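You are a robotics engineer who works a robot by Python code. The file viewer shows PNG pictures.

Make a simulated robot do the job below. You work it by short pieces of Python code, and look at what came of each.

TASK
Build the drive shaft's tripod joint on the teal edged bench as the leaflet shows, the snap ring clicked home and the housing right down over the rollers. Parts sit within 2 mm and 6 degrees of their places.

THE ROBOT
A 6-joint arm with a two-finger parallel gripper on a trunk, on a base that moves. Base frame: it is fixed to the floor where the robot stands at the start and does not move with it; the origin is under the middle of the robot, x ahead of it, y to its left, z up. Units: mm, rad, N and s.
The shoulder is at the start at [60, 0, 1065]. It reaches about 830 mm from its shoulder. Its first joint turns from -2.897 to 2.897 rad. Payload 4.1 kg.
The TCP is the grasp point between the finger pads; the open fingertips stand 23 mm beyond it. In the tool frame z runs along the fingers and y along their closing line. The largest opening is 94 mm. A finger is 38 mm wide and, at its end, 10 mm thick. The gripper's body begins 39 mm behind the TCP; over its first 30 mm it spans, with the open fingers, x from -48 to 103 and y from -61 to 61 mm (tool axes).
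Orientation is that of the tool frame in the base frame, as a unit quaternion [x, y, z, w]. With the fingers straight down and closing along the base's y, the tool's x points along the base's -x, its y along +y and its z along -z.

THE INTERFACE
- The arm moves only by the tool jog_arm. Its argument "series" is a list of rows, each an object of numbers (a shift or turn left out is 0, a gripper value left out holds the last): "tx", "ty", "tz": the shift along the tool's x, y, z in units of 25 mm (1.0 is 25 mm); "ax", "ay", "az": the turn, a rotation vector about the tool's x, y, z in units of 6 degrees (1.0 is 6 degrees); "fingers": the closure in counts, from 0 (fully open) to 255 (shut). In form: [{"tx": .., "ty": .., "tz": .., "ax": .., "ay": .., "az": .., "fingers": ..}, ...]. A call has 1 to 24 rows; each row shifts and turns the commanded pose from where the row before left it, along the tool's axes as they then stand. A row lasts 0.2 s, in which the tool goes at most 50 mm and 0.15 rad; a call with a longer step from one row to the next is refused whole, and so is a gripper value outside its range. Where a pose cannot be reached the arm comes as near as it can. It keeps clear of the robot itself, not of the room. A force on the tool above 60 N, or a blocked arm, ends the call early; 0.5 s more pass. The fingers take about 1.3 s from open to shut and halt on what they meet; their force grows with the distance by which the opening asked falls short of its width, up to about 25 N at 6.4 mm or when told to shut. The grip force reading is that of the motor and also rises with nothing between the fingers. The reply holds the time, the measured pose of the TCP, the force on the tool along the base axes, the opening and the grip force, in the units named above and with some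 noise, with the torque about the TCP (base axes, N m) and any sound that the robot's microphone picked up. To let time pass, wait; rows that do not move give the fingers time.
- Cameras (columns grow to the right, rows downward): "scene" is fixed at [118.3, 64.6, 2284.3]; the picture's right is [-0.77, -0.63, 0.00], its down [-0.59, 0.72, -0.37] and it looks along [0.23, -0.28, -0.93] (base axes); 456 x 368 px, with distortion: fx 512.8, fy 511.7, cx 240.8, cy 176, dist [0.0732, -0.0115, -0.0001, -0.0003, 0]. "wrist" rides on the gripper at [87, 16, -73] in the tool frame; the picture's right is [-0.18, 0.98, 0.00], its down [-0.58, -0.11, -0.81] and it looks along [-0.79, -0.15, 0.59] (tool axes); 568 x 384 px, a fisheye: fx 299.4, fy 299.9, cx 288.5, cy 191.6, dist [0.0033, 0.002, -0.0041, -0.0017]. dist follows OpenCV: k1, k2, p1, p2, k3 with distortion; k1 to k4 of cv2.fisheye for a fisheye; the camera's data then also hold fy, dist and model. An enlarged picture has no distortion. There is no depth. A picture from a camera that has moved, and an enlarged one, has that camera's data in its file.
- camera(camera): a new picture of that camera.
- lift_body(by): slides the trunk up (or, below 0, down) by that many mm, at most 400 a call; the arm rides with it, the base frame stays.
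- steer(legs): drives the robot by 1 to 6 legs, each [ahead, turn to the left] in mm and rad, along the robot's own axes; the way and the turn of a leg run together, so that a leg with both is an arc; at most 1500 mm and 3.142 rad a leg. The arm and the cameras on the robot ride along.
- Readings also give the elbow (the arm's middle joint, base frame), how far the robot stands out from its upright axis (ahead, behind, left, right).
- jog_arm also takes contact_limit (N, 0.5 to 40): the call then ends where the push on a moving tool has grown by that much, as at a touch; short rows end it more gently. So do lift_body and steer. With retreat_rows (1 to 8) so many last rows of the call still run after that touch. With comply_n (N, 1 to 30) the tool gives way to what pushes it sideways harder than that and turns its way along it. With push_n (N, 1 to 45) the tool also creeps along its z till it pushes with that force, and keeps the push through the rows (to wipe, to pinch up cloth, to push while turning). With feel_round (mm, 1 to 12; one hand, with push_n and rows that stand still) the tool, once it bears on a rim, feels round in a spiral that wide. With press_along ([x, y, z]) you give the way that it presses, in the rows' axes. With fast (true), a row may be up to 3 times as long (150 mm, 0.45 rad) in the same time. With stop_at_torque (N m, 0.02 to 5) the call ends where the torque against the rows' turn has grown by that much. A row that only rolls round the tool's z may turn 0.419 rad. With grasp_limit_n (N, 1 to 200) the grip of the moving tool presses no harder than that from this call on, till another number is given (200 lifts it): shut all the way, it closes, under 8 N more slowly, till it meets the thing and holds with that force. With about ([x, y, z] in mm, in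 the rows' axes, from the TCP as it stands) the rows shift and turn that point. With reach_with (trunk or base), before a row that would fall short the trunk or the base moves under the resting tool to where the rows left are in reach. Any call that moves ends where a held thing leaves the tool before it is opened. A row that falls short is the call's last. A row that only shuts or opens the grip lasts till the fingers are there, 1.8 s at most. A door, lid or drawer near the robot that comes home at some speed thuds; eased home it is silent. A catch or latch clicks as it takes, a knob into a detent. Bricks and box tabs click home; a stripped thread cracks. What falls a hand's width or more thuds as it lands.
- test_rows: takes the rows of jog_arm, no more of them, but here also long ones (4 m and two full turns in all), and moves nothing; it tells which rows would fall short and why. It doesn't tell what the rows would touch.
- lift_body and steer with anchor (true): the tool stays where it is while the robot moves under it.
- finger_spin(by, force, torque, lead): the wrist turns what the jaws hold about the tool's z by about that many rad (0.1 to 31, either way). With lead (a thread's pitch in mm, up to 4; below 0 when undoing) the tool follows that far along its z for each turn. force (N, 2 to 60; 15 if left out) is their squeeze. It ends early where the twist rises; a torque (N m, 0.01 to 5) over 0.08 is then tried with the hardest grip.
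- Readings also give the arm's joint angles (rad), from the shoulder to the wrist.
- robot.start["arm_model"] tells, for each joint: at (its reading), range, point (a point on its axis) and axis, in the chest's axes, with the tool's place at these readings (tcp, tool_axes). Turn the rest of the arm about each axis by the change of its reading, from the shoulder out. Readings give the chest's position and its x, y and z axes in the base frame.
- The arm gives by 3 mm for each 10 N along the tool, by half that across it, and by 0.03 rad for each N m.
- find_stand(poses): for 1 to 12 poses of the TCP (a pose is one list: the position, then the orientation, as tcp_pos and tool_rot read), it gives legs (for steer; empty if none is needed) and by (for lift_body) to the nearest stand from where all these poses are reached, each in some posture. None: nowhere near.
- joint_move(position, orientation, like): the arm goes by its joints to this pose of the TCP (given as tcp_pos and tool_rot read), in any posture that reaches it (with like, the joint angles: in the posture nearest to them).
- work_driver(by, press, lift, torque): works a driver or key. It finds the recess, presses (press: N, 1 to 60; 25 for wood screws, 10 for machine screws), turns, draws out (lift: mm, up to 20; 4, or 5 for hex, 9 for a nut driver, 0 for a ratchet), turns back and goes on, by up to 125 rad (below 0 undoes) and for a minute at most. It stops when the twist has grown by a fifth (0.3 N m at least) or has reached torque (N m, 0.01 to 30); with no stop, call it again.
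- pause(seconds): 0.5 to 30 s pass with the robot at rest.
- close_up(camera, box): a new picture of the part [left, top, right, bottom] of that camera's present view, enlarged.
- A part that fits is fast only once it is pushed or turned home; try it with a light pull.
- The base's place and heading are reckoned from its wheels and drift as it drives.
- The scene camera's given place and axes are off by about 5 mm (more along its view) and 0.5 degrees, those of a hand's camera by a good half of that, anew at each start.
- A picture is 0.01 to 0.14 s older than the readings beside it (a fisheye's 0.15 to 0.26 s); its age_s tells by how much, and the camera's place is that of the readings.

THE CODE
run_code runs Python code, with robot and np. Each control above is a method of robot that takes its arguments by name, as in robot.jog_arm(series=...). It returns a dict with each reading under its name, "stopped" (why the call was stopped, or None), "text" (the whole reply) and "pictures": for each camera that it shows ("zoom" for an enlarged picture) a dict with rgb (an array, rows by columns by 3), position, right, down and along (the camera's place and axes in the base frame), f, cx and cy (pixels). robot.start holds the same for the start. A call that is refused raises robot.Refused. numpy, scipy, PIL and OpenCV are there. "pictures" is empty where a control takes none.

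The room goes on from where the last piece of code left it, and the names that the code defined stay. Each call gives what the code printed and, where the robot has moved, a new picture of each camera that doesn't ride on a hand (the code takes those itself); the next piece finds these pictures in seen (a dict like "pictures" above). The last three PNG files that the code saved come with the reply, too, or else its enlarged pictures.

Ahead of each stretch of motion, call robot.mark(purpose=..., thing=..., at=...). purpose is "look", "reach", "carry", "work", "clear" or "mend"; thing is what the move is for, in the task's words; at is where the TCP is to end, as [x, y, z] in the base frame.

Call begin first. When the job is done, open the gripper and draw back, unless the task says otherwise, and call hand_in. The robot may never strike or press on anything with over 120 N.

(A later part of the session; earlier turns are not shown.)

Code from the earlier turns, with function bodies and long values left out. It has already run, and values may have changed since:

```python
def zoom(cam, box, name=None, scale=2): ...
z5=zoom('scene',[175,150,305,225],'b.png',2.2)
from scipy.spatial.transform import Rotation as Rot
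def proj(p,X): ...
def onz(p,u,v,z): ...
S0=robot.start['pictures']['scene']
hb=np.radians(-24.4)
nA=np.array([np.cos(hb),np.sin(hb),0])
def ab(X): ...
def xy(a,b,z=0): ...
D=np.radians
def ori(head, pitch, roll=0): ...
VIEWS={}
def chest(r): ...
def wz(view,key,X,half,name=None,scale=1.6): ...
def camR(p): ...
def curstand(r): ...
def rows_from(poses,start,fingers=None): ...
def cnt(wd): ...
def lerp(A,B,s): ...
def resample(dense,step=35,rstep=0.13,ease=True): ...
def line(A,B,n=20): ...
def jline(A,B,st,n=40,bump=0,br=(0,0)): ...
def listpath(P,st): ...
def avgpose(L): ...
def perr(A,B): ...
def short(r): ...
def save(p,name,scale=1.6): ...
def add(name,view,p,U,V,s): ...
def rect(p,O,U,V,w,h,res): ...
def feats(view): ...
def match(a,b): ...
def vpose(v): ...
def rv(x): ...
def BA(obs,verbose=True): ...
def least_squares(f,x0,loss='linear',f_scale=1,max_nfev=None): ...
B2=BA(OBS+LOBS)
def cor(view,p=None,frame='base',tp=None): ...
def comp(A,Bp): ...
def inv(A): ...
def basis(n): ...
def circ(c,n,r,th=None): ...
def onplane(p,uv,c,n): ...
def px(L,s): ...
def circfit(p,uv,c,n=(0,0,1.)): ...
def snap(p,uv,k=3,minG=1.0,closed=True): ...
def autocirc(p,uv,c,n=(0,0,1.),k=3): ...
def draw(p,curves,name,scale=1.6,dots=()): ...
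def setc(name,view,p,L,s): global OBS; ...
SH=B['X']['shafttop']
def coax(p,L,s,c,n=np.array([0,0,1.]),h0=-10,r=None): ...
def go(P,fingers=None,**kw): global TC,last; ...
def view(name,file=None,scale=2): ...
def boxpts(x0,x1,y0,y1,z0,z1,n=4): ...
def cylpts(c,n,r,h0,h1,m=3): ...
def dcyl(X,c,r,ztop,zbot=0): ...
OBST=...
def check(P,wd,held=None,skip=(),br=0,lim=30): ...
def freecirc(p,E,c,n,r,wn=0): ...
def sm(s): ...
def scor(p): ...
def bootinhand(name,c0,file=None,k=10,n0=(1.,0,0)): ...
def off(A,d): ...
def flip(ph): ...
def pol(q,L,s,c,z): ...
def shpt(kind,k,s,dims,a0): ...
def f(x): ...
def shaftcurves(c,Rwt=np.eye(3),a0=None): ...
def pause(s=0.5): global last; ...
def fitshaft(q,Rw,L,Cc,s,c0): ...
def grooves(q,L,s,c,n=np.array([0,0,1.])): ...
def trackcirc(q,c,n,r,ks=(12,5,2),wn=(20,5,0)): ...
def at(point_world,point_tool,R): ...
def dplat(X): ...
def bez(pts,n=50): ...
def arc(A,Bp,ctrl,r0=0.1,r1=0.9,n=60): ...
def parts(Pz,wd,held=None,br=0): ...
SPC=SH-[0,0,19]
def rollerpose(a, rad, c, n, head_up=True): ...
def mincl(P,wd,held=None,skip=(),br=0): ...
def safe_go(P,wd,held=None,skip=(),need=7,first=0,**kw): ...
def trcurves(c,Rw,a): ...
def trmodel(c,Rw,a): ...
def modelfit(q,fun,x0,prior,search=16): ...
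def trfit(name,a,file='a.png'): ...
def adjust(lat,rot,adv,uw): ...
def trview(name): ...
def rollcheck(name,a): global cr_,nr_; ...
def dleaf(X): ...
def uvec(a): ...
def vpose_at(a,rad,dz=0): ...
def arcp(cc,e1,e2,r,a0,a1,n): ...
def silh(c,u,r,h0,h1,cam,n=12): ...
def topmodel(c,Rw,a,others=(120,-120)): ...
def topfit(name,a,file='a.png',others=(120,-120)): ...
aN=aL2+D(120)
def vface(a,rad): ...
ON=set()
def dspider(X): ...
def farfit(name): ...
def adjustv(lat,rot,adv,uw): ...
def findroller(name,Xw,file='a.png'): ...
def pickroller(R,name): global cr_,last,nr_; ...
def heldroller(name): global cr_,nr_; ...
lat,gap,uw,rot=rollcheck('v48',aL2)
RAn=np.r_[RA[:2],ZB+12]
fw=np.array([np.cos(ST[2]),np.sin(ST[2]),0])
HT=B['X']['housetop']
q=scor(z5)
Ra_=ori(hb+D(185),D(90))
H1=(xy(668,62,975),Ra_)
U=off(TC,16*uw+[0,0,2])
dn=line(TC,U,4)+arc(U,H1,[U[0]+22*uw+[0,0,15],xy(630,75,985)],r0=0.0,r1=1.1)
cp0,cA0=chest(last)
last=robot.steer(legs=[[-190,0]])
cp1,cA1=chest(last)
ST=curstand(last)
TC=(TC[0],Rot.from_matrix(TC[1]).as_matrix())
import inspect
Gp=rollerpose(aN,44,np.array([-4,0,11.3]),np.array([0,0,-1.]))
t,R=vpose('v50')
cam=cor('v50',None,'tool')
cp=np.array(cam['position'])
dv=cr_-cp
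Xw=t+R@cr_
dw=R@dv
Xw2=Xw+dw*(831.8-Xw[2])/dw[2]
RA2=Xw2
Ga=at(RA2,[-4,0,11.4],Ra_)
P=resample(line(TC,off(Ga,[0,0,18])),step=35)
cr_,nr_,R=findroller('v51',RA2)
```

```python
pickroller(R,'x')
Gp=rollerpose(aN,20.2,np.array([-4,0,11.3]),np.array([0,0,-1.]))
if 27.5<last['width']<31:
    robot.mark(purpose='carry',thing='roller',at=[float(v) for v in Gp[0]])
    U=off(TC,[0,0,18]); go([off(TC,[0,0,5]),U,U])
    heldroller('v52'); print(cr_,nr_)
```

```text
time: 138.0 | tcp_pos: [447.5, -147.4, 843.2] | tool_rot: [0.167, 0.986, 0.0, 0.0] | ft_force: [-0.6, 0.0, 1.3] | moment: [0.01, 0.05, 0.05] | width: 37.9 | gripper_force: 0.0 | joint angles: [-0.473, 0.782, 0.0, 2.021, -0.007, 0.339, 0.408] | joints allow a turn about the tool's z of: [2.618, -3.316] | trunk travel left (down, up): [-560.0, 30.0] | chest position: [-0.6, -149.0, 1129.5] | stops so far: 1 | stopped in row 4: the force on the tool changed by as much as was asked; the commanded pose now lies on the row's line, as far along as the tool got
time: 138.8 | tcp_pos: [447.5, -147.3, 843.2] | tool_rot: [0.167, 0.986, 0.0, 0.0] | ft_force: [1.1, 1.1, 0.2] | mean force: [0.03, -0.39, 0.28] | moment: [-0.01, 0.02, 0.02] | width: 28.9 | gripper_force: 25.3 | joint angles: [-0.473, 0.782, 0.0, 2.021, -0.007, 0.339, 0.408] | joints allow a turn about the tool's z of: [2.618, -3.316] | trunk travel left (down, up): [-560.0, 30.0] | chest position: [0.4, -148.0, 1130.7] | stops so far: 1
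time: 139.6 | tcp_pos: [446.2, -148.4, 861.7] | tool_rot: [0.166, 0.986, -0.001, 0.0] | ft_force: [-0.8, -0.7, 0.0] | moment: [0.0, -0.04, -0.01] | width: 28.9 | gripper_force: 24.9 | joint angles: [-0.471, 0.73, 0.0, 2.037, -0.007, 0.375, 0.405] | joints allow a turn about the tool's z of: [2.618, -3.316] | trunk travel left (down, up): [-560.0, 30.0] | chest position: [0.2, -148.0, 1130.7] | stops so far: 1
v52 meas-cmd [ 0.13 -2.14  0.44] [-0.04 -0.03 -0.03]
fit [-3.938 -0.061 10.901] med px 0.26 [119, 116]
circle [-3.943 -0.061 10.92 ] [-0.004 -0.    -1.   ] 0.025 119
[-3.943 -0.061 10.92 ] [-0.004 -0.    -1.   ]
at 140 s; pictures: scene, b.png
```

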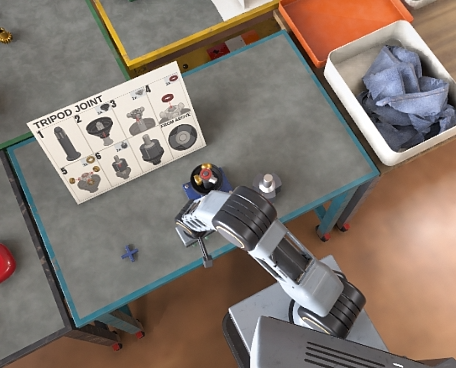

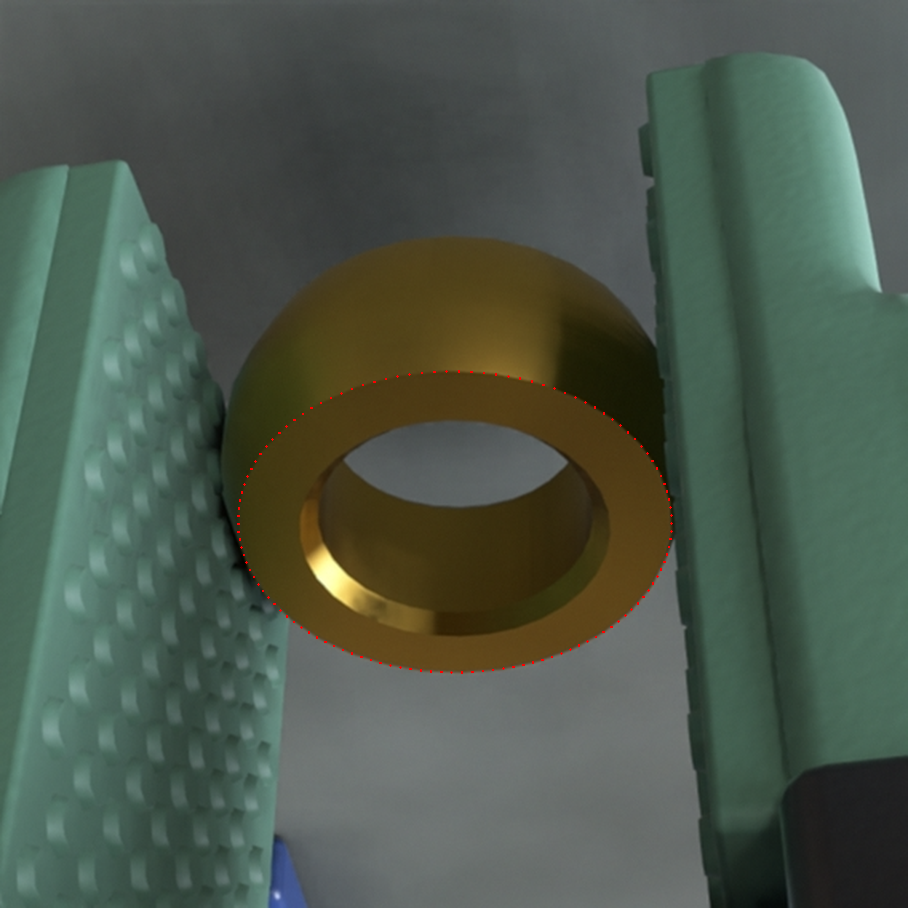

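```python
TC=avgpose([TC,vpose('v52')]) if False else TC
print(TC[0],vpose('v52')[0])
RPTS=cylpts(cr_,-nr_,15,0,12)
B=rollerpose(aN,47,cr_,nr_)
J=jline(TC,B,ST,n=60)
listpath(J[::6],ST)
check(J[3:],29,RPTS,lim=40)
print(ab(SPC),ab(HT))
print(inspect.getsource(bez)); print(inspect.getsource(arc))
```

```text
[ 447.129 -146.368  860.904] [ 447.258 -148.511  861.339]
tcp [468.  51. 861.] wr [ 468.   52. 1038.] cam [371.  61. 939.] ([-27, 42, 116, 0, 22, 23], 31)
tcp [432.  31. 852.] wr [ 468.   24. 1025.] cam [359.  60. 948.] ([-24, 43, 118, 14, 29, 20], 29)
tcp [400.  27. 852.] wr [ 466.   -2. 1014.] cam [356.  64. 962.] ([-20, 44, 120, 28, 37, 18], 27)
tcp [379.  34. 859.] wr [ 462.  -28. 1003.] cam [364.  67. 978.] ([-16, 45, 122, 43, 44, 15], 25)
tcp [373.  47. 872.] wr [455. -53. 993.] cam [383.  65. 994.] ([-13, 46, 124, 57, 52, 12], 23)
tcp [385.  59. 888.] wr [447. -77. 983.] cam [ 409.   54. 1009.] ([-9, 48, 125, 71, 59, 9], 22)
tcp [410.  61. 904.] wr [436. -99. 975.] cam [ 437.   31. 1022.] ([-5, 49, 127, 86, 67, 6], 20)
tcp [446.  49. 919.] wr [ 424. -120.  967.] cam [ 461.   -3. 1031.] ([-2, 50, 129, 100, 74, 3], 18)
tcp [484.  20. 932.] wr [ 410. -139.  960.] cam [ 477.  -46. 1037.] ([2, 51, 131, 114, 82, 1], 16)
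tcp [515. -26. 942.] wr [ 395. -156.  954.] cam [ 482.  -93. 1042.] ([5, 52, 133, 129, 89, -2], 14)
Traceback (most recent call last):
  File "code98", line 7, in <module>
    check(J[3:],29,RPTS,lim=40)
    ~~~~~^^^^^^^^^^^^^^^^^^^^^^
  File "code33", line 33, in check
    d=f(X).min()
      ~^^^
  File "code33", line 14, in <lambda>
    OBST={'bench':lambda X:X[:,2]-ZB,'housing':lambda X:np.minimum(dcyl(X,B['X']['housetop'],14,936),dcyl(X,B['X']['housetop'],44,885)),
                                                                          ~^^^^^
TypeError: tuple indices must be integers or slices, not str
at 140 s; pictures: none, as the robot has not moved
```

```python
import types
PB=B
for n,f in list(globals().items()):
    if isinstance(f,types.FunctionType):
        def names(c):
            s=set(c.co_names)
            for k in c.co_consts:
                if isinstance(k,types.CodeType): s|=names(k)
            return s
        if 'B' in names(f.__code__): print('uses B:',n)
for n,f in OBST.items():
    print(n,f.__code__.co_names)
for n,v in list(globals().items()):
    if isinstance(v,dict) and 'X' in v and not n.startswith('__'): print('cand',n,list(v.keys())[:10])
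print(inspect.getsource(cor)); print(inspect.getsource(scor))
```

```text
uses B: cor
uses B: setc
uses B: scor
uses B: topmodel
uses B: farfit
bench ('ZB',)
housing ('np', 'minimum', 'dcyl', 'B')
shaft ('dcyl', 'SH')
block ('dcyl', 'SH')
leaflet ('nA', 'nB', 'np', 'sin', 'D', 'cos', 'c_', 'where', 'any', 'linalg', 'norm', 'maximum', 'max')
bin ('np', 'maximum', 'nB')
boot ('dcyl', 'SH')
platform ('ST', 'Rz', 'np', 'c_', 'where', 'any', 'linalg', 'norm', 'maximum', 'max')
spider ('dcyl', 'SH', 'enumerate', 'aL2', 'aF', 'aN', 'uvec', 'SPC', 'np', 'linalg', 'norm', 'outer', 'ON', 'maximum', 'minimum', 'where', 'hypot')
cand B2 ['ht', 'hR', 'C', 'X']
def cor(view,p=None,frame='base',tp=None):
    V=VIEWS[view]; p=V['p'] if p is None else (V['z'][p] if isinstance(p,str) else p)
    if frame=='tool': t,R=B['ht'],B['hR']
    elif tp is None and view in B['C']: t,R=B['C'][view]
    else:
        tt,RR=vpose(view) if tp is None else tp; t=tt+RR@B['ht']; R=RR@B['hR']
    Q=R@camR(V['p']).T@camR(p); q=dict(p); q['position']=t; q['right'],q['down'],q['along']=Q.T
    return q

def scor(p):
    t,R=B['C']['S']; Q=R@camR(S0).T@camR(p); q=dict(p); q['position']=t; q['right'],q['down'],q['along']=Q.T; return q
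at 140 s; pictures: none, as the robot has not moved
```

```python
print(cam['position'],B2['ht']); print(np.c_[cam['right'],cam['down'],cam['along']]-B2['hR']); print(B2['C'].keys(),B2['X'].keys(),B2['X']['housetop'],HT)
B=B2
CAL=B2
```

```text
[ 83.182  17.359 -73.346] [ 85.474  16.283 -76.098]
[[-0.004 -0.001  0.002]
 [-0.001 -0.004 -0.003]
 [-0.001  0.001  0.001]]
dict_keys(['S', 'v0', 'v1', 'v3', 'v4']) dict_keys(['L10', 'L1000', 'L101', 'L1011', 'L1033', 'L1042', 'L1051', 'L1098', 'L1110', 'L1116', 'L1117', 'L1118', 'L1119', 'L1127', 'L1129', 'L1162', 'L117', 'L1174', 'L1192', 'L1199', 'L1211', 'L1267', 'L131', 'L133', 'L1338', 'L1366', 'L1370', 'L141', 'L143', 'L146', 'L1462', 'L148', 'L1483', 'L1488', 'L1490', 'L158', 'L161', 'L162', 'L172', 'L188', 'L192', 'L196', 'L198', 'L199', 'L203', 'L204', 'L207', 'L211', 'L217', 'L218', 'L221', 'L222', 'L226', 'L235', 'L257', 'L259', 'L264', 'L267', 'L274', 'L275', 'L29', 'L308', 'L329', 'L349', 'L360', 'L364', 'L365', 'L366', 'L373', 'L386', 'L414', 'L43', 'L432', 'L45', 'L46', 'L486', 'L488', 'L508', 'L514', 'L521', 'L59', 'L67', 'L675', 'L733', 'L736', 'L757', 'L78', 'L785', 'L788', 'L792', 'L802', 'L803', 'L807', 'L808', 'L820', 'L821', 'L827', 'L83', 'L831', 'L833', 'L834', 'L835', 'L836', 'L837', 'L84', 'L840', 'L841', 'L842', 'L844', 'L85', 'L852', 'L854', 'L855', 'L862', 'L866', 'L868', 'L873', 'L876', 'L882', 'L883', 'L884', 'L896', 'L897', 'L900', 'L901', 'L911', 'L926', 'L930', 'L932', 'L969', 'L98', 'L987', 'L99', 'L993', 'L995', 'bolt1', 'bolt2', 'bolt3', 'bolt4', 'boottop', 'cross', 'housecorner', 'housecorner2', 'housecorner2b', 'housecornerb', 'housetop', 'leafletcorner', 'ring', 'rollC', 'rollerA(near edge)', 'rollerB', 'shafttop', 'spidertop']) [ 385.741 -388.398  937.556] [ 386.992 -387.058  934.553]
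at 140 s; pictures: none, as the robot has not moved
```

```python
import copy
B={'ht':np.array(cam['position']).copy(),'hR':np.c_[cam['right'],cam['down'],cam['along']].copy(),'C':dict(B2['C']),'X':dict(B2['X'])}
B['X']['housetop']=HT.copy()
for n,v in list(globals().items()):
    if isinstance(v,dict) and 'position' in v and np.array(v['position'])[2]>2000: print(n,v['position'],v.get('f'))
    if isinstance(v,dict) and 'ht' in v: print('cal',n,v['ht'],v['C']['S'][0])
print(S0['position'])
CAL=B
J=jline(TC,PB,ST,n=60)
check(J[3:],29,RPTS,lim=40)
```

```text
z1 [ 118.3   64.6 2284.3] 2556.7
z2 [ 118.3   64.6 2284.3] 2390.7
z3 [ 118.3   64.6 2284.3] 2639.1
z4 [ 118.3   64.6 2284.3] 2850.3
z5 [ 118.3   64.6 2284.3] 1800.8
z6 [ 118.3   64.6 2284.3] 2018.7
z7 [ 118.3   64.6 2284.3] 2138.4
z8 [ 118.3   64.6 2284.3] 2121.8
S0 [ 118.3   64.6 2284.3] 512.8
sShaft [ 118.3   64.6 2284.3] 3658.1
sBoot [ 118.3   64.6 2284.3] 4659.4
sSpider [ 118.3   64.6 2284.3] 5859.1
q [ 120.972   62.738 2276.435] 1800.8
sc [ 118.3   64.6 2284.3] 6560.6
sr [ 118.3   64.6 2284.3] 739.6
u3 [ 118.3   64.6 2284.3] 922.7
s1 [ 118.3   64.6 2284.3] 3817.9
s2 [ 118.3   64.6 2284.3] 1594.3
cal B [ 83.182  17.359 -73.346] [ 117.234   62.526 2279.455]
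cal B2 [ 85.474  16.283 -76.098] [ 117.234   62.526 2279.455]
sB2 [ 118.3   64.6 2284.3] 3897.9
sB3 [ 118.3   64.6 2284.3] 1301.8
sB4 [ 118.3   64.6 2284.3] 3897.9
sB5 [ 118.3   64.6 2284.3] 2551.0
sb [ 118.3   64.6 2284.3] 1066.9
cal CAL [ 85.474  16.283 -76.098] [ 117.234   62.526 2279.455]
[ 118.3   64.6 2284.3]
rows 57 joint margin 12.6 {('finger', 'bench'): (3.0, 8), ('finger', 'shaft'): (23.4, 53), ('finger', 'boot'): (0.4, 51), ('finger', 'spider'): (2.8, 53), ('body', 'housing'): (14.1, 56), ('body', 'boot'): (22.6, 47), ('body', 'spider'): (31.3, 47), ('held', 'bench'): (3.2, 8), ('held', 'shaft'): (28.3, 54), ('held', 'boot'): (5.8, 53), ('held', 'spider'): (6.0, 54)}
at 140 s; pictures: none, as the robot has not moved
```

```python
B['C']['S']=(np.array(q['position']).copy(),camR(q)@camR(z5).T@camR(S0))
for k in ['v0','v1','v3','v4']: B['C'].pop(k)
CALSAVE=copy.deepcopy(B)
print(proj(scor(S0),SH),proj(scor(S0),HT))
uN=uvec(aN)
def mk(lift,back,n=80):
    J=jline(TC,PB,ST,n=n); out=[]
    p0=TC[0]; p3=PB[0]; p1=p0+np.array([0,0,lift])+uN*20; p2=p3+uN*back+np.array([0,0,8])
    for s,(t,R) in zip(np.linspace(0,1,n),J):
        p=(1-s)**3*p0+3*s*(1-s)**2*p1+3*s*s*(1-s)*p2+s**3*p3
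        out.append((p,R))
    return out
for lift,back in [(90,45),(90,70)]:
    Dn=mk(lift,back); P=resample(Dn,step=35,rstep=0.145); print(len(P)); check(P,29,RPTS,lim=40)
listpath(P[::2],ST)
print(Rot.from_matrix(TC[1].T@PB[1]).magnitude())
# straight slerp
Dn=[(p,R) for (p,_),(_,R) in zip(mk(90,45),[lerp(TC,PB,s) for s in np.linspace(0,1,80)])]
P2=resample(Dn,step=35,rstep=0.145); check(P2,29,RPTS,lim=40); listpath(P2[::2],ST)
```

```text
[[205.718 173.087]] [[268.15  177.819]]
23
rows 23 joint margin 12.6 {('finger', 'bench'): (23.3, 0), ('finger', 'shaft'): (37.1, 22), ('finger', 'boot'): (9.5, 22), ('finger', 'spider'): (14.8, 22), ('body', 'housing'): (-5.2, 19), ('body', 'shaft'): (12.1, 9), ('body', 'boot'): (18.1, 12), ('body', 'spider'): (2.4, 10), ('held', 'bench'): (23.3, 0), ('held', 'shaft'): (35.0, 22), ('held', 'boot'): (9.2, 22), ('held', 'spider'): (15.0, 22), ('wrist', 'housing'): (30.1, 17)}
23
rows 23 joint margin 12.6 {('finger', 'bench'): (23.3, 0), ('finger', 'shaft'): (37.1, 22), ('finger', 'boot'): (9.5, 22), ('finger', 'spider'): (14.8, 22), ('body', 'housing'): (-5.2, 19), ('body', 'shaft'): (18.5, 9), ('body', 'boot'): (19.4, 11), ('body', 'spider'): (6.8, 10), ('held', 'bench'): (23.3, 0), ('held', 'shaft'): (35.0, 22), ('held', 'boot'): (9.2, 22), ('held', 'spider'): (15.0, 22), ('wrist', 'housing'): (35.1, 16)}
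tcp [467.  50. 867.] wr [ 475.   51. 1044.] cam [375.  65. 949.] ([-27, 42, 115, 3, 26, 23], 32)
tcp [463.  43. 889.] wr [ 503.   34. 1061.] cam [393.  73. 987.] ([-23, 41, 112, 12, 39, 24], 35)
tcp [462.  30. 906.] wr [ 528.    0. 1068.] cam [ 419.   67. 1017.] ([-17, 41, 110, 21, 50, 25], 37)
tcp [463.  13. 921.] wr [ 545.  -47. 1066.] cam [ 446.   47. 1039.] ([-11, 41, 109, 30, 59, 25], 38)
tcp [466.  -6. 932.] wr [ 549. -100. 1057.] cam [ 472.   15. 1054.] ([-4, 42, 109, 38, 65, 25], 38)
tcp [470. -26. 940.] wr [ 539. -153. 1043.] cam [ 492.  -24. 1063.] ([3, 44, 111, 48, 70, 24], 36)
tcp [477. -45. 946.] wr [ 517. -197. 1026.] cam [ 504.  -66. 1065.] ([10, 45, 114, 58, 73, 22], 33)
tcp [485. -61. 949.] wr [ 487. -228. 1008.] cam [ 507. -103. 1064.] ([15, 46, 118, 71, 76, 18], 29)
tcp [495. -73. 951.] wr [ 452. -240.  990.] cam [ 503. -132. 1060.] ([19, 47, 123, 85, 78, 13], 24)
tcp [507. -80. 951.] wr [ 419. -232.  974.] cam [ 493. -147. 1055.] ([19, 49, 128, 102, 82, 5], 19)
tcp [521. -80. 950.] wr [ 393. -203.  959.] cam [ 482. -145. 1049.] ([15, 51, 132, 122, 89, -2], 15)
tcp [532. -76. 949.] wr [ 382. -169.  950.] cam [ 476. -132. 1044.] ([8, 53, 134, 141, 95, -5], 13)
2.815056123769748
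rows 21 joint margin 12.6 {('finger', 'bench'): (23.3, 0), ('finger', 'shaft'): (37.1, 20), ('finger', 'boot'): (9.5, 20), ('finger', 'spider'): (14.8, 20), ('body', 'housing'): (3.4, 18), ('held', 'bench'): (24.0, 0), ('held', 'shaft'): (35.0, 20), ('held', 'boot'): (9.2, 20), ('held', 'spider'): (15.0, 20)}
tcp [466.  50. 867.] wr [ 469.   42. 1044.] cam [372.  61. 947.] ([-26, 41, 117, 7, 22, 18], 30)
tcp [464.  42. 891.] wr [ 473.   -1. 1062.] cam [377.  54. 979.] ([-20, 36, 121, 36, 24, -3], 26)
tcp [465.  28. 910.] wr [ 472.  -48. 1069.] cam [ 386.   39. 1005.] ([-13, 34, 124, 57, 31, -18], 23)
tcp [468.  10. 924.] wr [ 467.  -96. 1066.] cam [ 397.   17. 1026.] ([-5, 33, 127, 71, 39, -25], 20)
tcp [474. -10. 935.] wr [ 458. -139. 1055.] cam [ 410.  -10. 1042.] ([2, 34, 129, 81, 48, -28], 18)
tcp [481. -30. 943.] wr [ 445. -175. 1038.] cam [ 424.  -39. 1053.] ([8, 37, 130, 88, 57, -29], 17)
tcp [491. -49. 948.] wr [ 431. -200. 1018.] cam [ 438.  -68. 1059.] ([13, 40, 131, 96, 66, -27], 16)
tcp [501. -64. 951.] wr [ 415. -212.  996.] cam [ 450.  -94. 1060.] ([16, 44, 132, 104, 74, -24], 15)
tcp [512. -74. 951.] wr [ 400. -210.  976.] cam [ 461. -115. 1057.] ([16, 48, 133, 115, 82, -19], 14)
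tcp [524. -78. 950.] wr [ 388. -192.  959.] cam [ 470. -128. 1051.] ([13, 51, 134, 128, 90, -12], 13)
tcp [532. -76. 949.] wr [ 382. -169.  950.] cam [ 476. -132. 1044.] ([8, 53, 134, 141, 95, -5], 13)
at 140 s; pictures: none, as the robot has not moved
```

```python
PB=rollerpose(aN,48,cr_,nr_)
vN=np.cross(uN,[0,0,1.]); print(vN)   # to the robot's left
def mk(lift,b1,back,side,up,n=80):
    out=[]; p0=TC[0]; p3=PB[0]; p1=p0+np.array([0,0,lift])+uN*b1; p2=p3+uN*back+vN*side+np.array([0,0,up])
    for s in np.linspace(0,1,n):
        p=(1-s)**3*p0+3*s*(1-s)**2*p1+3*s*s*(1-s)*p2+s**3*p3
        out.append((p,lerp(TC,PB,s)[1]))
    return out
for prm in [(80,20,35,50,25),(80,20,35,80,30),(80,20,35,100,20),(70,20,30,90,40)]:
    P=resample(mk(*prm),step=35,rstep=0.145); print(prm); check(P,29,RPTS,lim=30)
```

```text
[-0.129  0.992  0.   ]
(80, 20, 35, 50, 25)
rows 21 joint margin 11.9 {('finger', 'bench'): (22.7, 0), ('finger', 'boot'): (9.8, 20), ('finger', 'spider'): (15.7, 20), ('body', 'housing'): (12.8, 18), ('held', 'bench'): (23.3, 0), ('held', 'boot'): (9.3, 20), ('held', 'spider'): (15.9, 20)}
(80, 20, 35, 80, 30)
rows 21 joint margin 10.5 {('finger', 'bench'): (22.7, 0), ('finger', 'boot'): (9.8, 20), ('finger', 'spider'): (15.7, 20), ('body', 'housing'): (14.0, 20), ('held', 'bench'): (23.3, 0), ('held', 'boot'): (9.3, 20), ('held', 'spider'): (15.9, 20)}
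(80, 20, 35, 100, 20)
rows 21 joint margin 9.9 {('finger', 'bench'): (22.6, 0), ('finger', 'boot'): (9.8, 20), ('finger', 'spider'): (15.7, 20), ('body', 'housing'): (14.0, 20), ('held', 'bench'): (23.3, 0), ('held', 'boot'): (9.3, 20), ('held', 'spider'): (15.9, 20)}
(70, 20, 30, 90, 40)
rows 21 joint margin 10.0 {('finger', 'bench'): (22.0, 0), ('finger', 'boot'): (9.8, 20), ('finger', 'spider'): (15.7, 20), ('body', 'housing'): (14.0, 20), ('held', 'bench'): (22.6, 0), ('held', 'boot'): (9.3, 20), ('held', 'spider'): (15.9, 20)}
at 140 s; pictures: none, as the robot has not moved
```

```python
PB=off(rollerpose(aN,46,cr_,nr_),[-0.3,1.5,0])
P=resample(mk(80,20,35,70,30),step=35,rstep=0.145)
safe_go(P+[P[-1]]*3,29,RPTS)
trview('v53'); lat,gap,uw,rot=trfit('v53',aN)
```

```text
rows 24 joint margin 11.0 {('finger', 'bench'): (22.7, 0), ('finger', 'boot'): (9.2, 20), ('finger', 'spider'): (13.4, 20), ('body', 'housing'): (15.7, 20), ('held', 'bench'): (23.3, 0), ('held', 'boot'): (9.2, 20), ('held', 'spider'): (13.5, 20)}
time: 144.4 | tcp_pos: [453.2, -288.1, 948.7] | tool_rot: [0.706, 0.045, 0.705, -0.049] | ft_force: [-0.1, -0.4, -1.0] | mean force: [-0.06, -0.09, -0.51] | moment: [0.01, 0.02, 0.0] | width: 28.9 | gripper_force: 24.7 | joint angles: [0.152, 0.927, 0.0, 2.349, 2.447, 1.674, -0.082] | joints allow a turn about the tool's z of: [2.967, -2.793] | trunk travel left (down, up): [-560.0, 30.0] | chest position: [0.4, -148.0, 1130.7] | stops so far: 1
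v53 meas-cmd [-0.41 -1.29  1.1 ] [ 0.29 -0.14  0.17]
fit [-4.618 -1.297 69.231  0.948] med px 0.25 [46, 48, 24, 29]
pred [-5.006  0.481 69.581] lateral (tool) [-0.772 -0.613 -0.007] gap to chamfer end 14.87 to seat 26.12 axis diff deg [ 0.776 -0.178 -0.003]
at 144 s; pictures: scene, a.png
```

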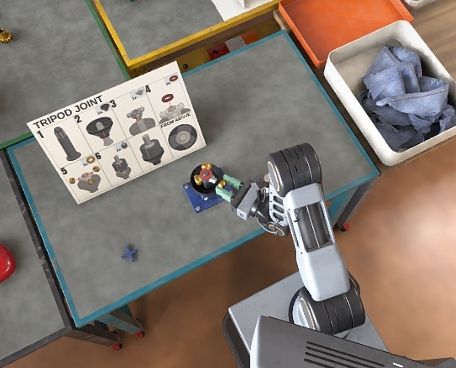

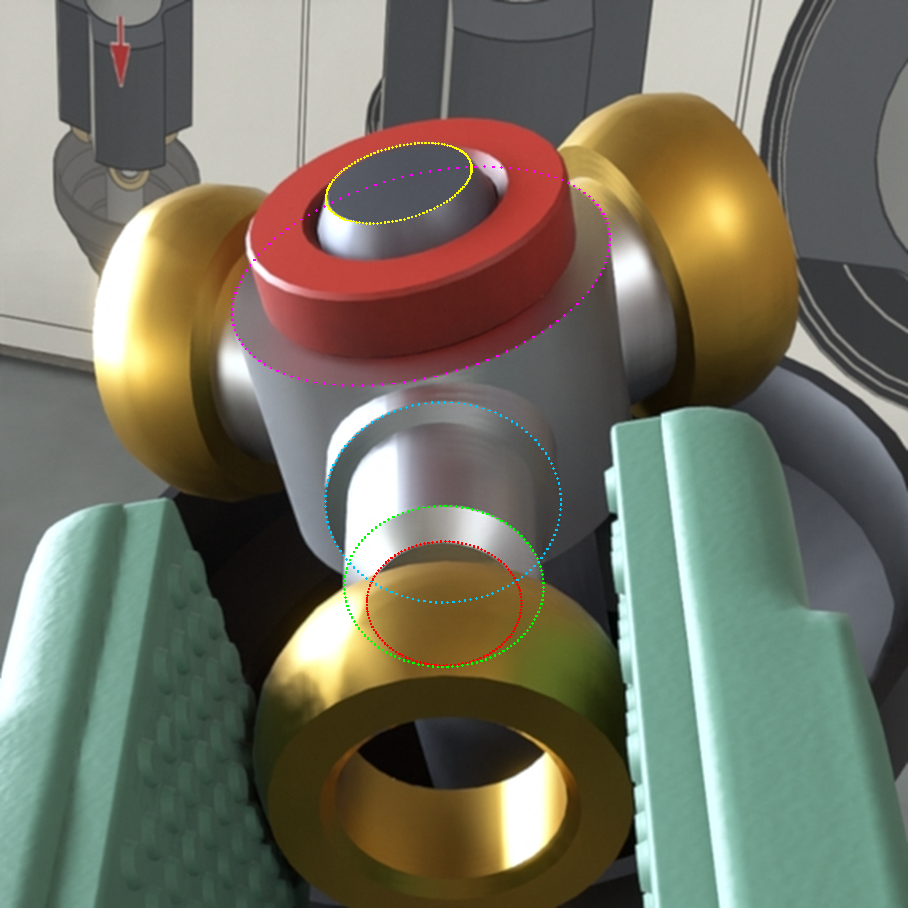

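```python
steps=[6,11,14,17,20,23,25.5,27.2,28.5]
P=[adjust(lat,rot,s,uw) for s in steps]
check(P,29,None,skip=('spider','shaft'),lim=25)
go(P,contact_limit=7)
pause()
lat2,gap2,uw2,rot2=rollcheck('v54',aN)
```

```text
rows 9 joint margin 13.6 {('finger', 'boot'): (8.3, 0), ('body', 'housing'): (14.7, 0)}
time: 146.6 | tcp_pos: [480.3, -283.6, 948.2] | tool_rot: [0.708, 0.05, 0.703, -0.049] | ft_force: [-5.9, -1.7, 0.3] | moment: [-0.03, -0.01, -0.03] | width: 28.9 | gripper_force: 25.1 | joint angles: [0.091, 0.927, 0.0, 2.285, 2.503, 1.618, -0.042] | joints allow a turn about the tool's z of: [2.967, -2.967] | trunk travel left (down, up): [-560.0, 30.0] | chest position: [1.1, -148.1, 1129.3] | stops so far: 1
time: 147.1 | tcp_pos: [480.3, -283.5, 948.2] | tool_rot: [0.708, 0.049, 0.703, -0.049] | ft_force: [-5.3, -0.2, -0.3] | mean force: [-5.04, -1.14, 0.77] | moment: [-0.01, -0.03, -0.01] | width: 28.9 | gripper_force: 25.1 | joint angles: [0.091, 0.927, 0.0, 2.285, 2.505, 1.618, -0.042] | trunk travel left (down, up): [-560.0, 30.0] | chest position: [1.2, -148.1, 1129.3] | stops so far: 1
v54 meas-cmd [-2.32 -0.97  0.46] [-0.    0.06 -0.3 ]
circle [-3.827 -0.034 10.883] [-0.008  0.001 -1.   ] 0.02 112
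fit [-3.789  0.052 43.566  0.165] med px 0.3 [46, 43, 30, 13]
pred [-3.393  1.939 42.95 ] lateral (tool) [-0.233 -0.019  0.002] gap to chamfer end -10.77 to seat 0.48 axis diff deg [-0.376 -0.008  0.003]
at 147 s; pictures: scene, b.png, a.png
```

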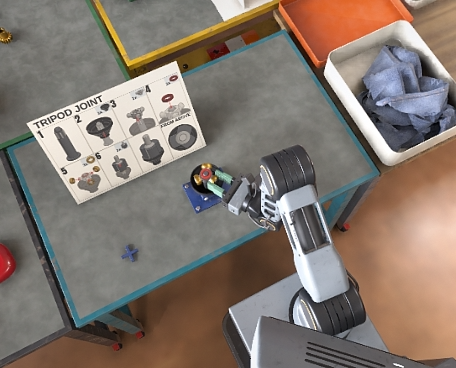

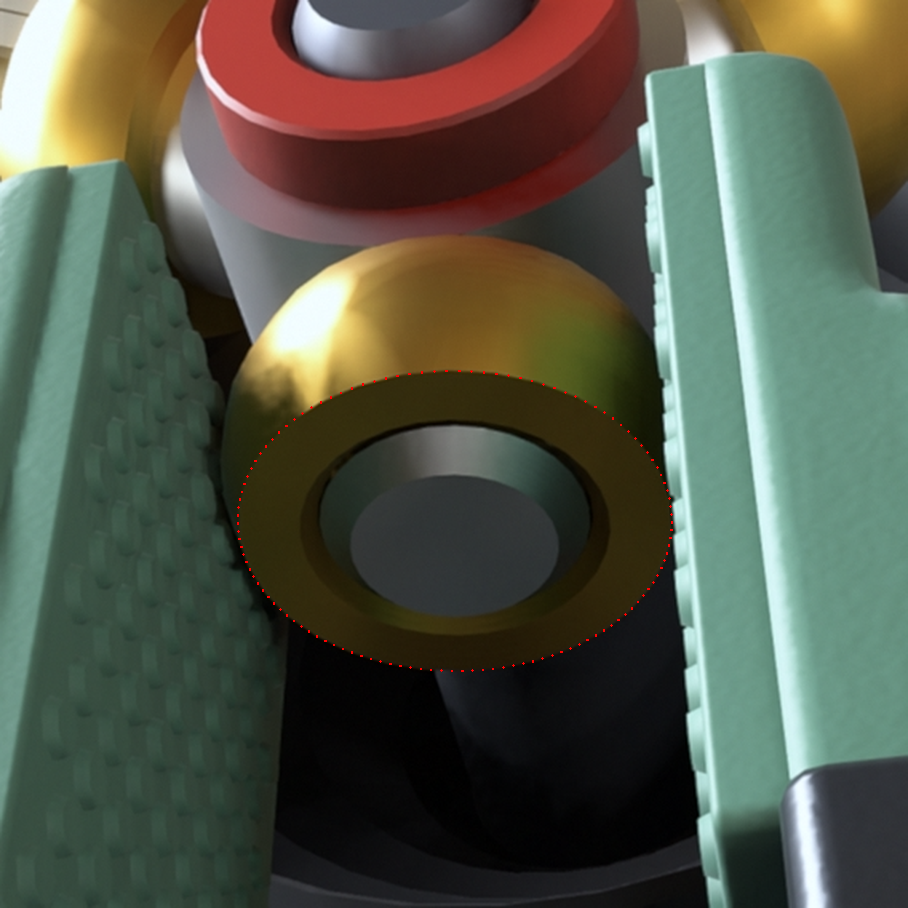

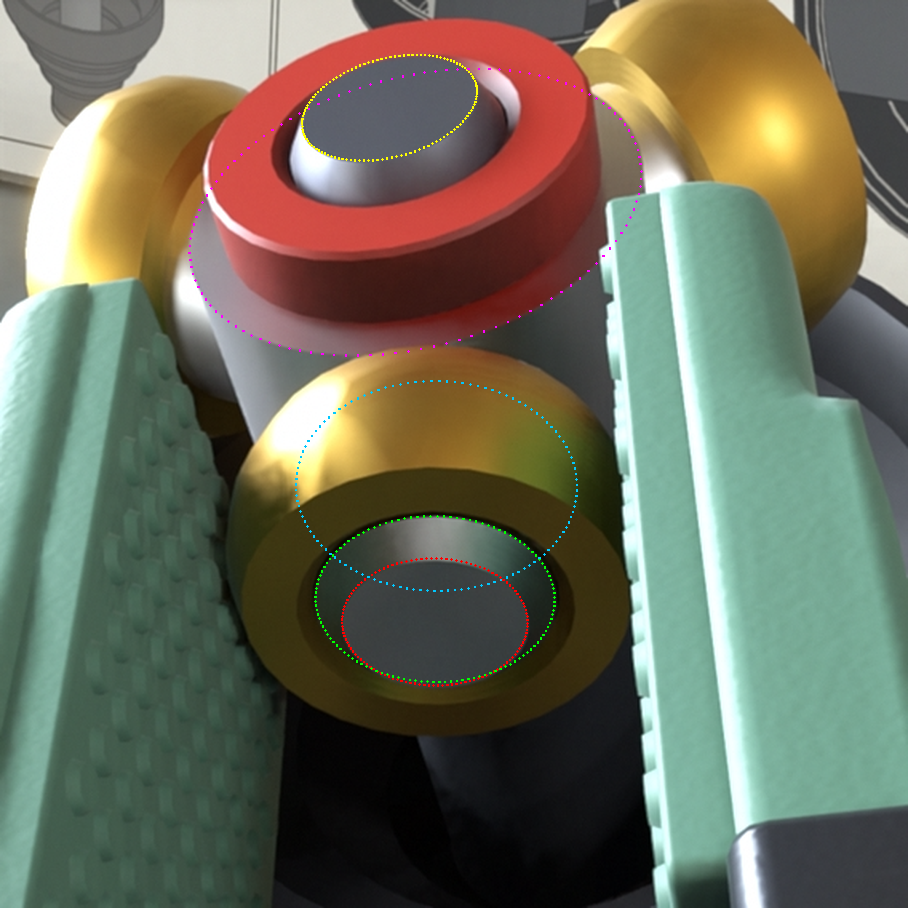

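```python
zl=zoom('scene',[100,105,210,195],'a.png')
save(VIEWS['v53']['p'],'b.png') if False else None
view('v55','b.png')
```

```text
v55 meas-cmd [-2.32 -0.97  0.46] [-0.    0.06 -0.3 ]
at 147 s; pictures: a.png, b.png
```

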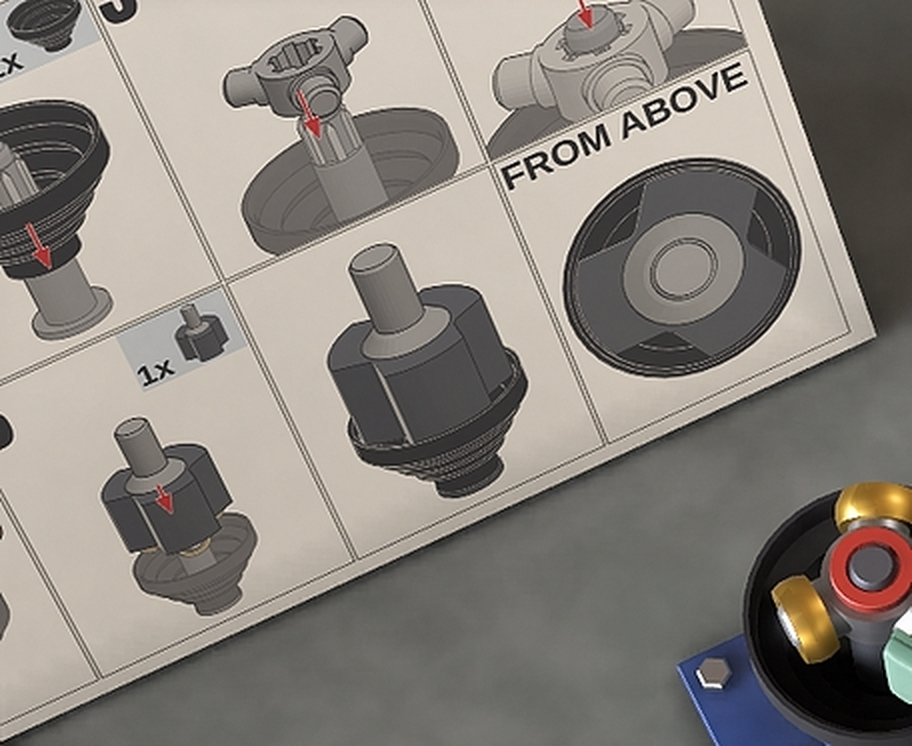

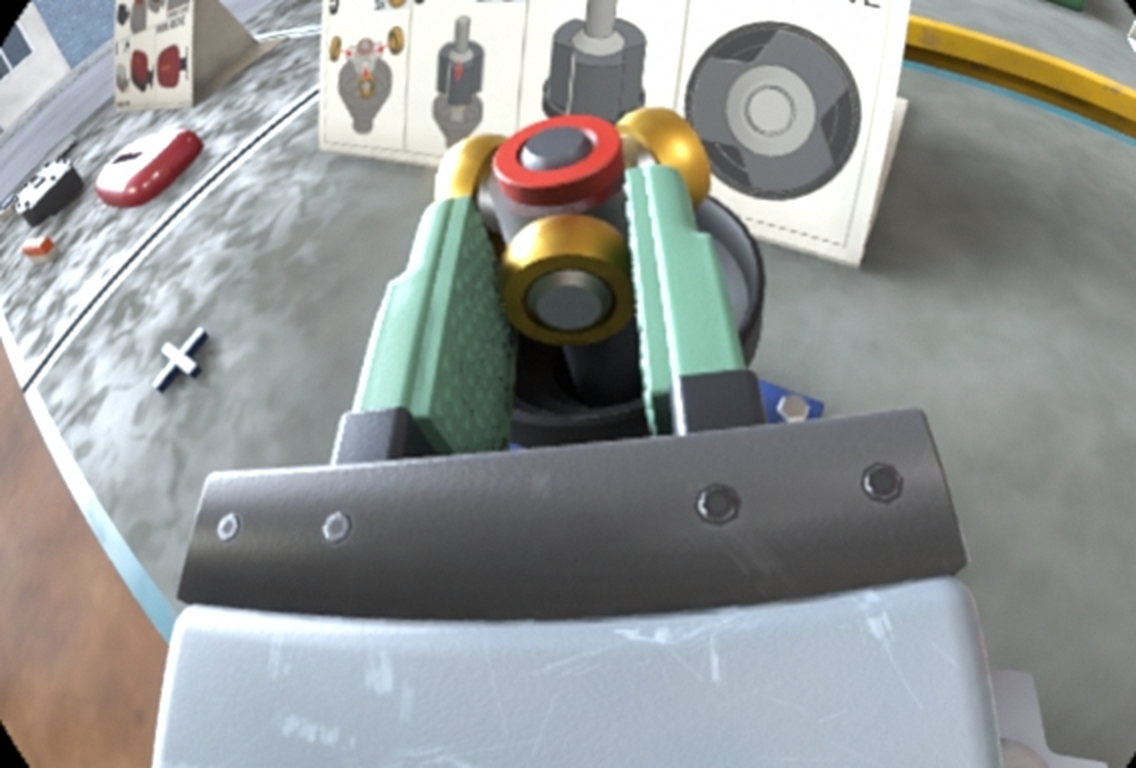

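```python
HT2=HT+np.array([0.2,1.7,0])
C0=off(TC,uw2*24)
for H0 in (32,45,60):
    Rh=ori(hb+D(H0),D(90)); Hh=(np.array([HT2[0],HT2[1],966.]),Rh)
    def mk2(n=60):
        out=[]; p0=C0[0]; p3=Hh[0]; p1=p0+uw2*25+np.array([0,0,25.]); p2=p3+np.array([0,10,55.])
        for s in np.linspace(0,1,n):
            out.append(((1-s)**3*p0+3*s*(1-s)**2*p1+3*s*s*(1-s)*p2+s**3*p3,lerp(C0,Hh,s)[1]))
        return out
    P=resample(mk2(),step=30,rstep=0.13); print(H0); check(P,46,None,lim=30); listpath(P,ST)
print(hb)
```

```text
32
rows 14 joint margin 5.4 {('finger', 'housing'): (10.7, 13), ('finger', 'boot'): (10.6, 0), ('finger', 'spider'): (16.8, 0), ('body', 'housing'): (15.2, 0)}
tcp [533. -73. 951.] wr [ 385. -168.  963.] cam [ 483. -126. 1051.] ([8, 50, 135, 140, 90, -4], 12)
tcp [529. -78. 957.] wr [ 382. -172.  990.] cam [ 489. -125. 1065.] ([9, 44, 138, 140, 81, -2], 9)
tcp [525. -87. 964.] wr [ 383. -177. 1018.] cam [ 496. -126. 1078.] ([10, 38, 141, 138, 71, 1], 6)
tcp [522. -96. 971.] wr [ 386. -183. 1044.] cam [ 505. -129. 1090.] ([11, 32, 142, 135, 61, 5], 5)
tcp [ 519. -108.  977.] wr [ 391. -189. 1069.] cam [ 514. -132. 1099.] ([12, 27, 142, 130, 51, 11], 5)
tcp [ 516. -120.  983.] wr [ 399. -194. 1092.] cam [ 524. -137. 1105.] ([13, 22, 141, 123, 41, 18], 6)
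tcp [ 514. -132.  987.] wr [ 409. -199. 1113.] cam [ 535. -141. 1109.] ([14, 19, 139, 112, 32, 29], 8)
tcp [ 513. -145.  990.] wr [ 421. -203. 1130.] cam [ 545. -146. 1110.] ([14, 17, 137, 96, 26, 45], 10)
tcp [ 512. -157.  991.] wr [ 435. -206. 1143.] cam [ 556. -150. 1107.] ([14, 17, 134, 74, 22, 67], 13)
tcp [ 511. -168.  990.] wr [ 450. -206. 1152.] cam [ 567. -154. 1100.] ([13, 17, 131, 50, 22, 91], 16)
tcp [ 511. -177.  987.] wr [ 466. -205. 1156.] cam [ 578. -157. 1090.] ([13, 18, 127, 30, 25, 110], 20)
tcp [ 511. -185.  981.] wr [ 484. -202. 1155.] cam [ 588. -158. 1075.] ([11, 21, 124, 15, 29, 125], 23)
tcp [ 511. -190.  972.] wr [ 502. -195. 1149.] cam [ 597. -157. 1055.] ([10, 24, 120, 4, 33, 136], 27)
tcp [ 512. -191.  966.] wr [ 512. -191. 1143.] cam [ 602. -156. 1044.] ([9, 26, 118, 0, 36, 140], 29)
45
rows 14 joint margin 6.3 {('finger', 'housing'): (10.8, 13), ('finger', 'boot'): (10.7, 0), ('finger', 'spider'): (16.6, 0), ('body', 'housing'): (14.6, 0)}
tcp [533. -73. 951.] wr [ 385. -169.  963.] cam [ 483. -126. 1051.] ([8, 50, 135, 140, 90, -4], 12)
tcp [529. -78. 957.] wr [ 384. -175.  990.] cam [ 489. -125. 1066.] ([10, 44, 138, 138, 81, -3], 9)
tcp [525. -87. 964.] wr [ 386. -181. 1018.] cam [ 496. -125. 1079.] ([11, 38, 140, 135, 71, 0], 7)
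tcp [522. -96. 971.] wr [ 389. -188. 1044.] cam [ 504. -126. 1090.] ([12, 32, 141, 131, 61, 4], 6)
tcp [ 519. -108.  977.] wr [ 395. -195. 1069.] cam [ 513. -128. 1099.] ([13, 27, 141, 126, 51, 9], 6)
tcp [ 516. -120.  983.] wr [ 404. -201. 1092.] cam [ 522. -131. 1106.] ([14, 23, 140, 117, 42, 17], 7)
tcp [ 514. -132.  987.] wr [ 414. -206. 1113.] cam [ 532. -134. 1110.] ([15, 20, 138, 106, 34, 28], 9)
tcp [ 513. -145.  990.] wr [ 425. -210. 1130.] cam [ 542. -137. 1111.] ([15, 18, 135, 90, 28, 42], 12)
tcp [ 512. -157.  991.] wr [ 439. -212. 1143.] cam [ 552. -140. 1108.] ([15, 17, 133, 70, 25, 61], 14)
tcp [ 511. -168.  990.] wr [ 453. -212. 1152.] cam [ 561. -142. 1101.] ([14, 18, 130, 49, 25, 81], 17)
tcp [ 511. -177.  987.] wr [ 469. -209. 1156.] cam [ 571. -142. 1090.] ([13, 19, 126, 31, 27, 98], 21)
tcp [ 511. -185.  981.] wr [ 486. -204. 1155.] cam [ 580. -141. 1075.] ([12, 21, 123, 16, 30, 112], 24)
tcp [ 511. -190.  972.] wr [ 503. -196. 1149.] cam [ 588. -139. 1056.] ([10, 24, 120, 5, 34, 122], 27)
tcp [ 512. -191.  966.] wr [ 512. -191. 1143.] cam [ 592. -137. 1044.] ([9, 26, 118, 0, 36, 127], 29)
60
rows 14 joint margin 7.3 {('finger', 'housing'): (10.9, 13), ('finger', 'boot'): (10.8, 0), ('finger', 'spider'): (16.3, 0), ('body', 'housing'): (13.8, 0)}
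tcp [533. -73. 951.] wr [ 386. -170.  963.] cam [ 483. -126. 1051.] ([9, 50, 135, 139, 90, -4], 12)
tcp [529. -78. 957.] wr [ 386. -178.  990.] cam [ 489. -124. 1066.] ([10, 44, 138, 136, 81, -4], 9)
tcp [525. -87. 964.] wr [ 389. -186. 1017.] cam [ 495. -123. 1079.] ([12, 38, 139, 132, 71, -2], 8)
tcp [522. -96. 971.] wr [ 394. -195. 1044.] cam [ 503. -124. 1091.] ([13, 33, 140, 127, 61, 2], 7)
tcp [ 519. -108.  977.] wr [ 400. -202. 1069.] cam [ 510. -125. 1100.] ([15, 28, 139, 120, 52, 7], 8)
tcp [ 516. -120.  983.] wr [ 409. -209. 1092.] cam [ 519. -126. 1107.] ([15, 24, 138, 111, 43, 14], 9)
tcp [ 514. -132.  987.] wr [ 419. -214. 1112.] cam [ 527. -127. 1111.] ([16, 21, 136, 99, 36, 25], 11)
tcp [ 513. -145.  990.] wr [ 431. -217. 1129.] cam [ 535. -129. 1111.] ([16, 19, 134, 84, 31, 38], 13)
tcp [ 512. -157.  991.] wr [ 444. -219. 1143.] cam [ 544. -129. 1108.] ([16, 18, 131, 66, 28, 54], 16)
tcp [ 511. -168.  990.] wr [ 458. -218. 1152.] cam [ 552. -129. 1101.] ([15, 18, 128, 48, 28, 70], 19)
tcp [ 511. -177.  987.] wr [ 473. -214. 1156.] cam [ 559. -128. 1090.] ([14, 20, 126, 31, 29, 85], 21)
tcp [ 511. -185.  981.] wr [ 488. -207. 1155.] cam [ 566. -125. 1075.] ([12, 21, 123, 17, 31, 97], 24)
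tcp [ 511. -190.  972.] wr [ 504. -197. 1149.] cam [ 572. -121. 1056.] ([10, 24, 120, 5, 34, 107], 27)
tcp [ 512. -191.  966.] wr [ 512. -191. 1143.] cam [ 575. -118. 1044.] ([9, 26, 118, 0, 36, 112], 29)
-0.4258603374866164
at 147 s; pictures: none, as the robot has not moved
```

```python
Rh=ori(D(10.0),D(90)); Hh=(np.array([HT2[0],HT2[1],964.]),Rh)
C0=off(TC,uw2*22)
def mk2(n=60):
    out=[]; p0=C0[0]; p3=Hh[0]; p1=p0+uw2*12+np.array([0,0,28.]); p2=p3+nA*32+np.array([0,10,45.])
    for s in np.linspace(0,1,n):
        out.append(((1-s)**3*p0+3*s*(1-s)**2*p1+3*s*s*(1-s)*p2+s**3*p3,lerp(C0,Hh,s)[1]))
    return out
ON.add(2)
P=resample(mk2(),step=30,rstep=0.12); check(P,46,None,lim=30)
m,mm=mincl(P,46); print(m,mm)
tr=robot.test_rows(series=rows_from([C0]+P,TC))['text']; print(tr)
if m>8 and mm>6 and tr.startswith('every row'):
    robot.mark(purpose='clear',thing='roller',at=[float(v) for v in C0[0]])
    go([TC,off(TC,uw2*7),C0],fingers=cnt(46))
    if not last['stopped']:
        robot.mark(purpose='reach',thing='housing',at=[float(HT2[0]),float(HT2[1]),917.])
        go(P+[P[-1]]*2,fingers=cnt(46))
        view('v56','b.png'); zoom('scene',[178,150,298,210],'a.png')
```

```text
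rows 15 joint margin 7.6 {('finger', 'housing'): (9.6, 14), ('finger', 'boot'): (10.1, 0), ('finger', 'spider'): (10.6, 0), ('body', 'housing'): (14.8, 0)}
9.557088475728301 7.587410444892858
every row is in reach
time: 148.9 | tcp_pos: [461.0, -286.4, 948.4] | tool_rot: [0.708, 0.049, 0.702, -0.048] | ft_force: [0.3, -0.5, -0.3] | moment: [0.03, 0.01, 0.03] | width: 45.9 | gripper_force: 0.1 | joint angles: [0.136, 0.929, 0.0, 2.332, 2.456, 1.653, -0.075] | joints allow a turn about the tool's z of: [2.967, -2.793] | trunk travel left (down, up): [-560.0, 30.0] | chest position: [0.4, -149.0, 1129.0] | stops so far: 1
time: 152.5 | tcp_pos: [386.9, -385.8, 963.9] | tool_rot: [0.996, 0.086, 0.001, -0.001] | ft_force: [0.5, -0.4, 0.8] | mean force: [-0.09, -0.05, 0.13] | moment: [-0.04, 0.01, 0.0] | width: 45.9 | gripper_force: 0.0 | joint angles: [0.166, 0.457, 0.0, 2.066, 0.0, 0.62, 2.395] | joints allow a turn about the tool's z of: [0.524, -5.411] | trunk travel left (down, up): [-560.0, 30.0] | chest position: [0.2, -149.0, 1129.0] | stops so far: 1
v56 meas-cmd [ 0.45 -0.97 -0.03] [ 0.1  -0.01 -0.13]
at 153 s; pictures: scene, b.png, a.png
```

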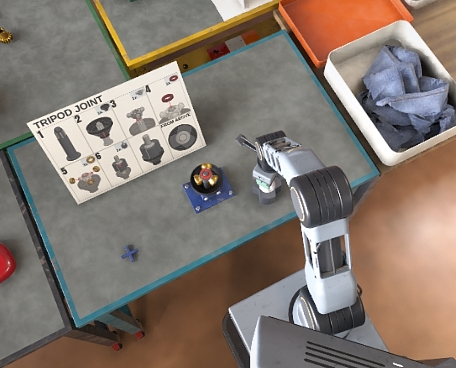

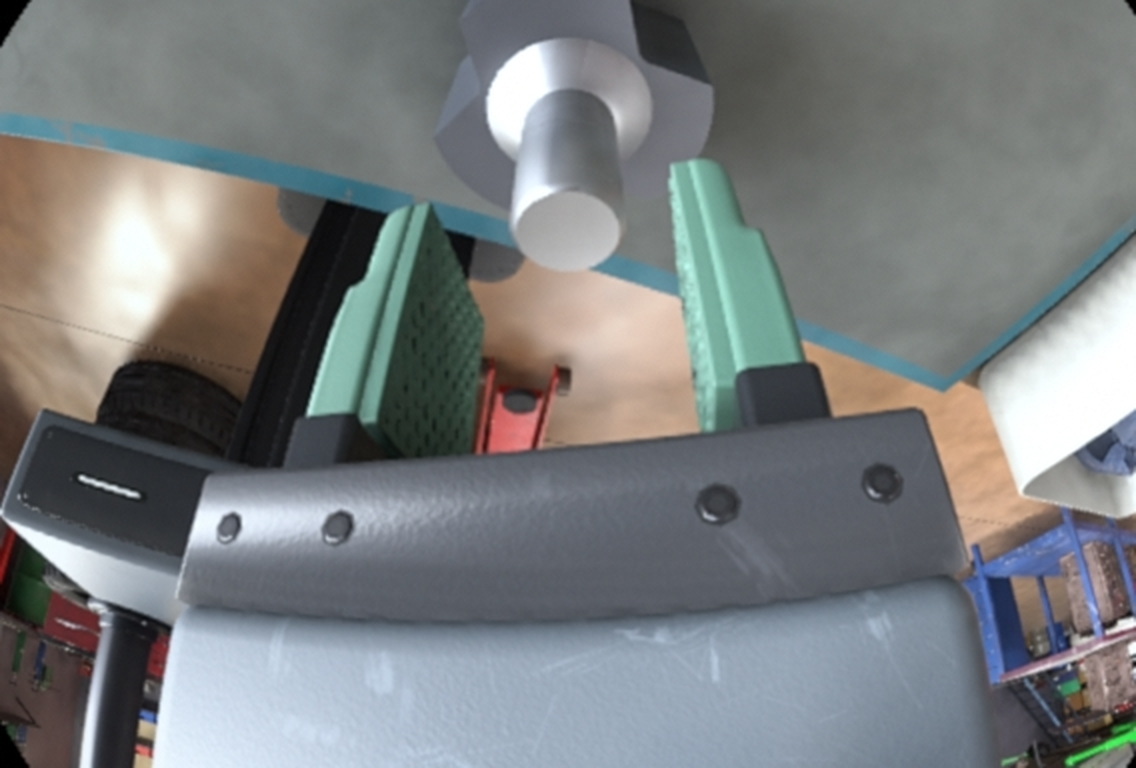

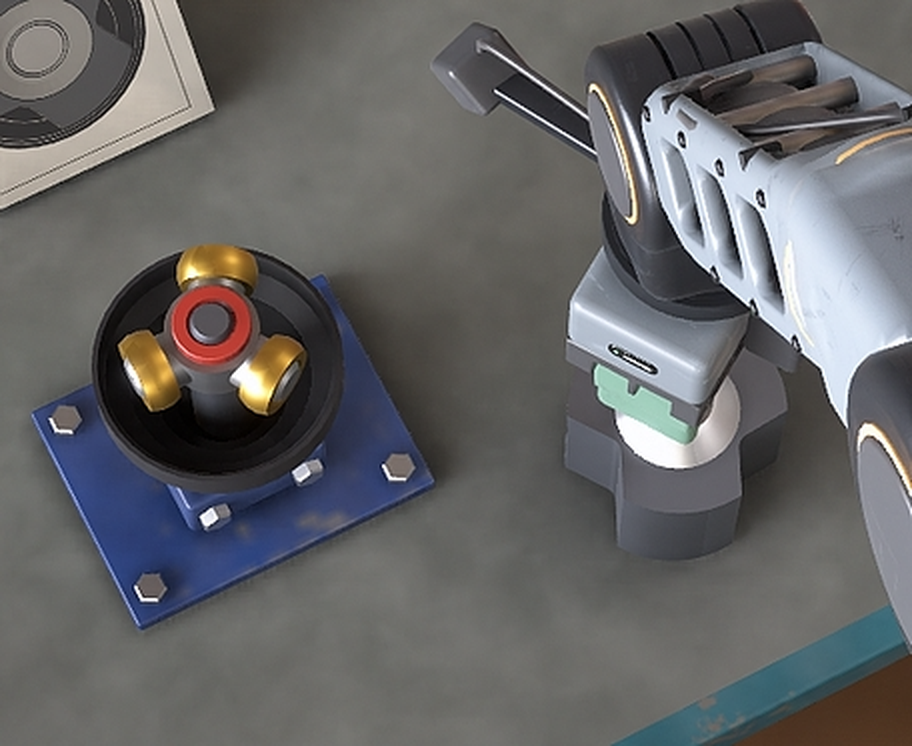

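```python
wz('v56','h',(288,72),76,'a.png'); qh=cor('v56','h','tool')
t,R=vpose('v56'); c0=R.T@(HT2-t); nz=R.T@[0,0,1.]; print(c0)
draw(qh,[circ(c0,nz,11.5),circ(c0-44*nz,nz,13),circ(c0-54*nz,nz,24),circ(c0-54*nz,nz,42)],'a.png')
sJ=zoom('scene',[182,160,232,200],'b.png'); sH=zoom('scene',[242,168,292,208],'c.png')
```

```text
[-0.292 -0.982 29.414]
at 153 s; pictures: a.png, b.png, c.png
```

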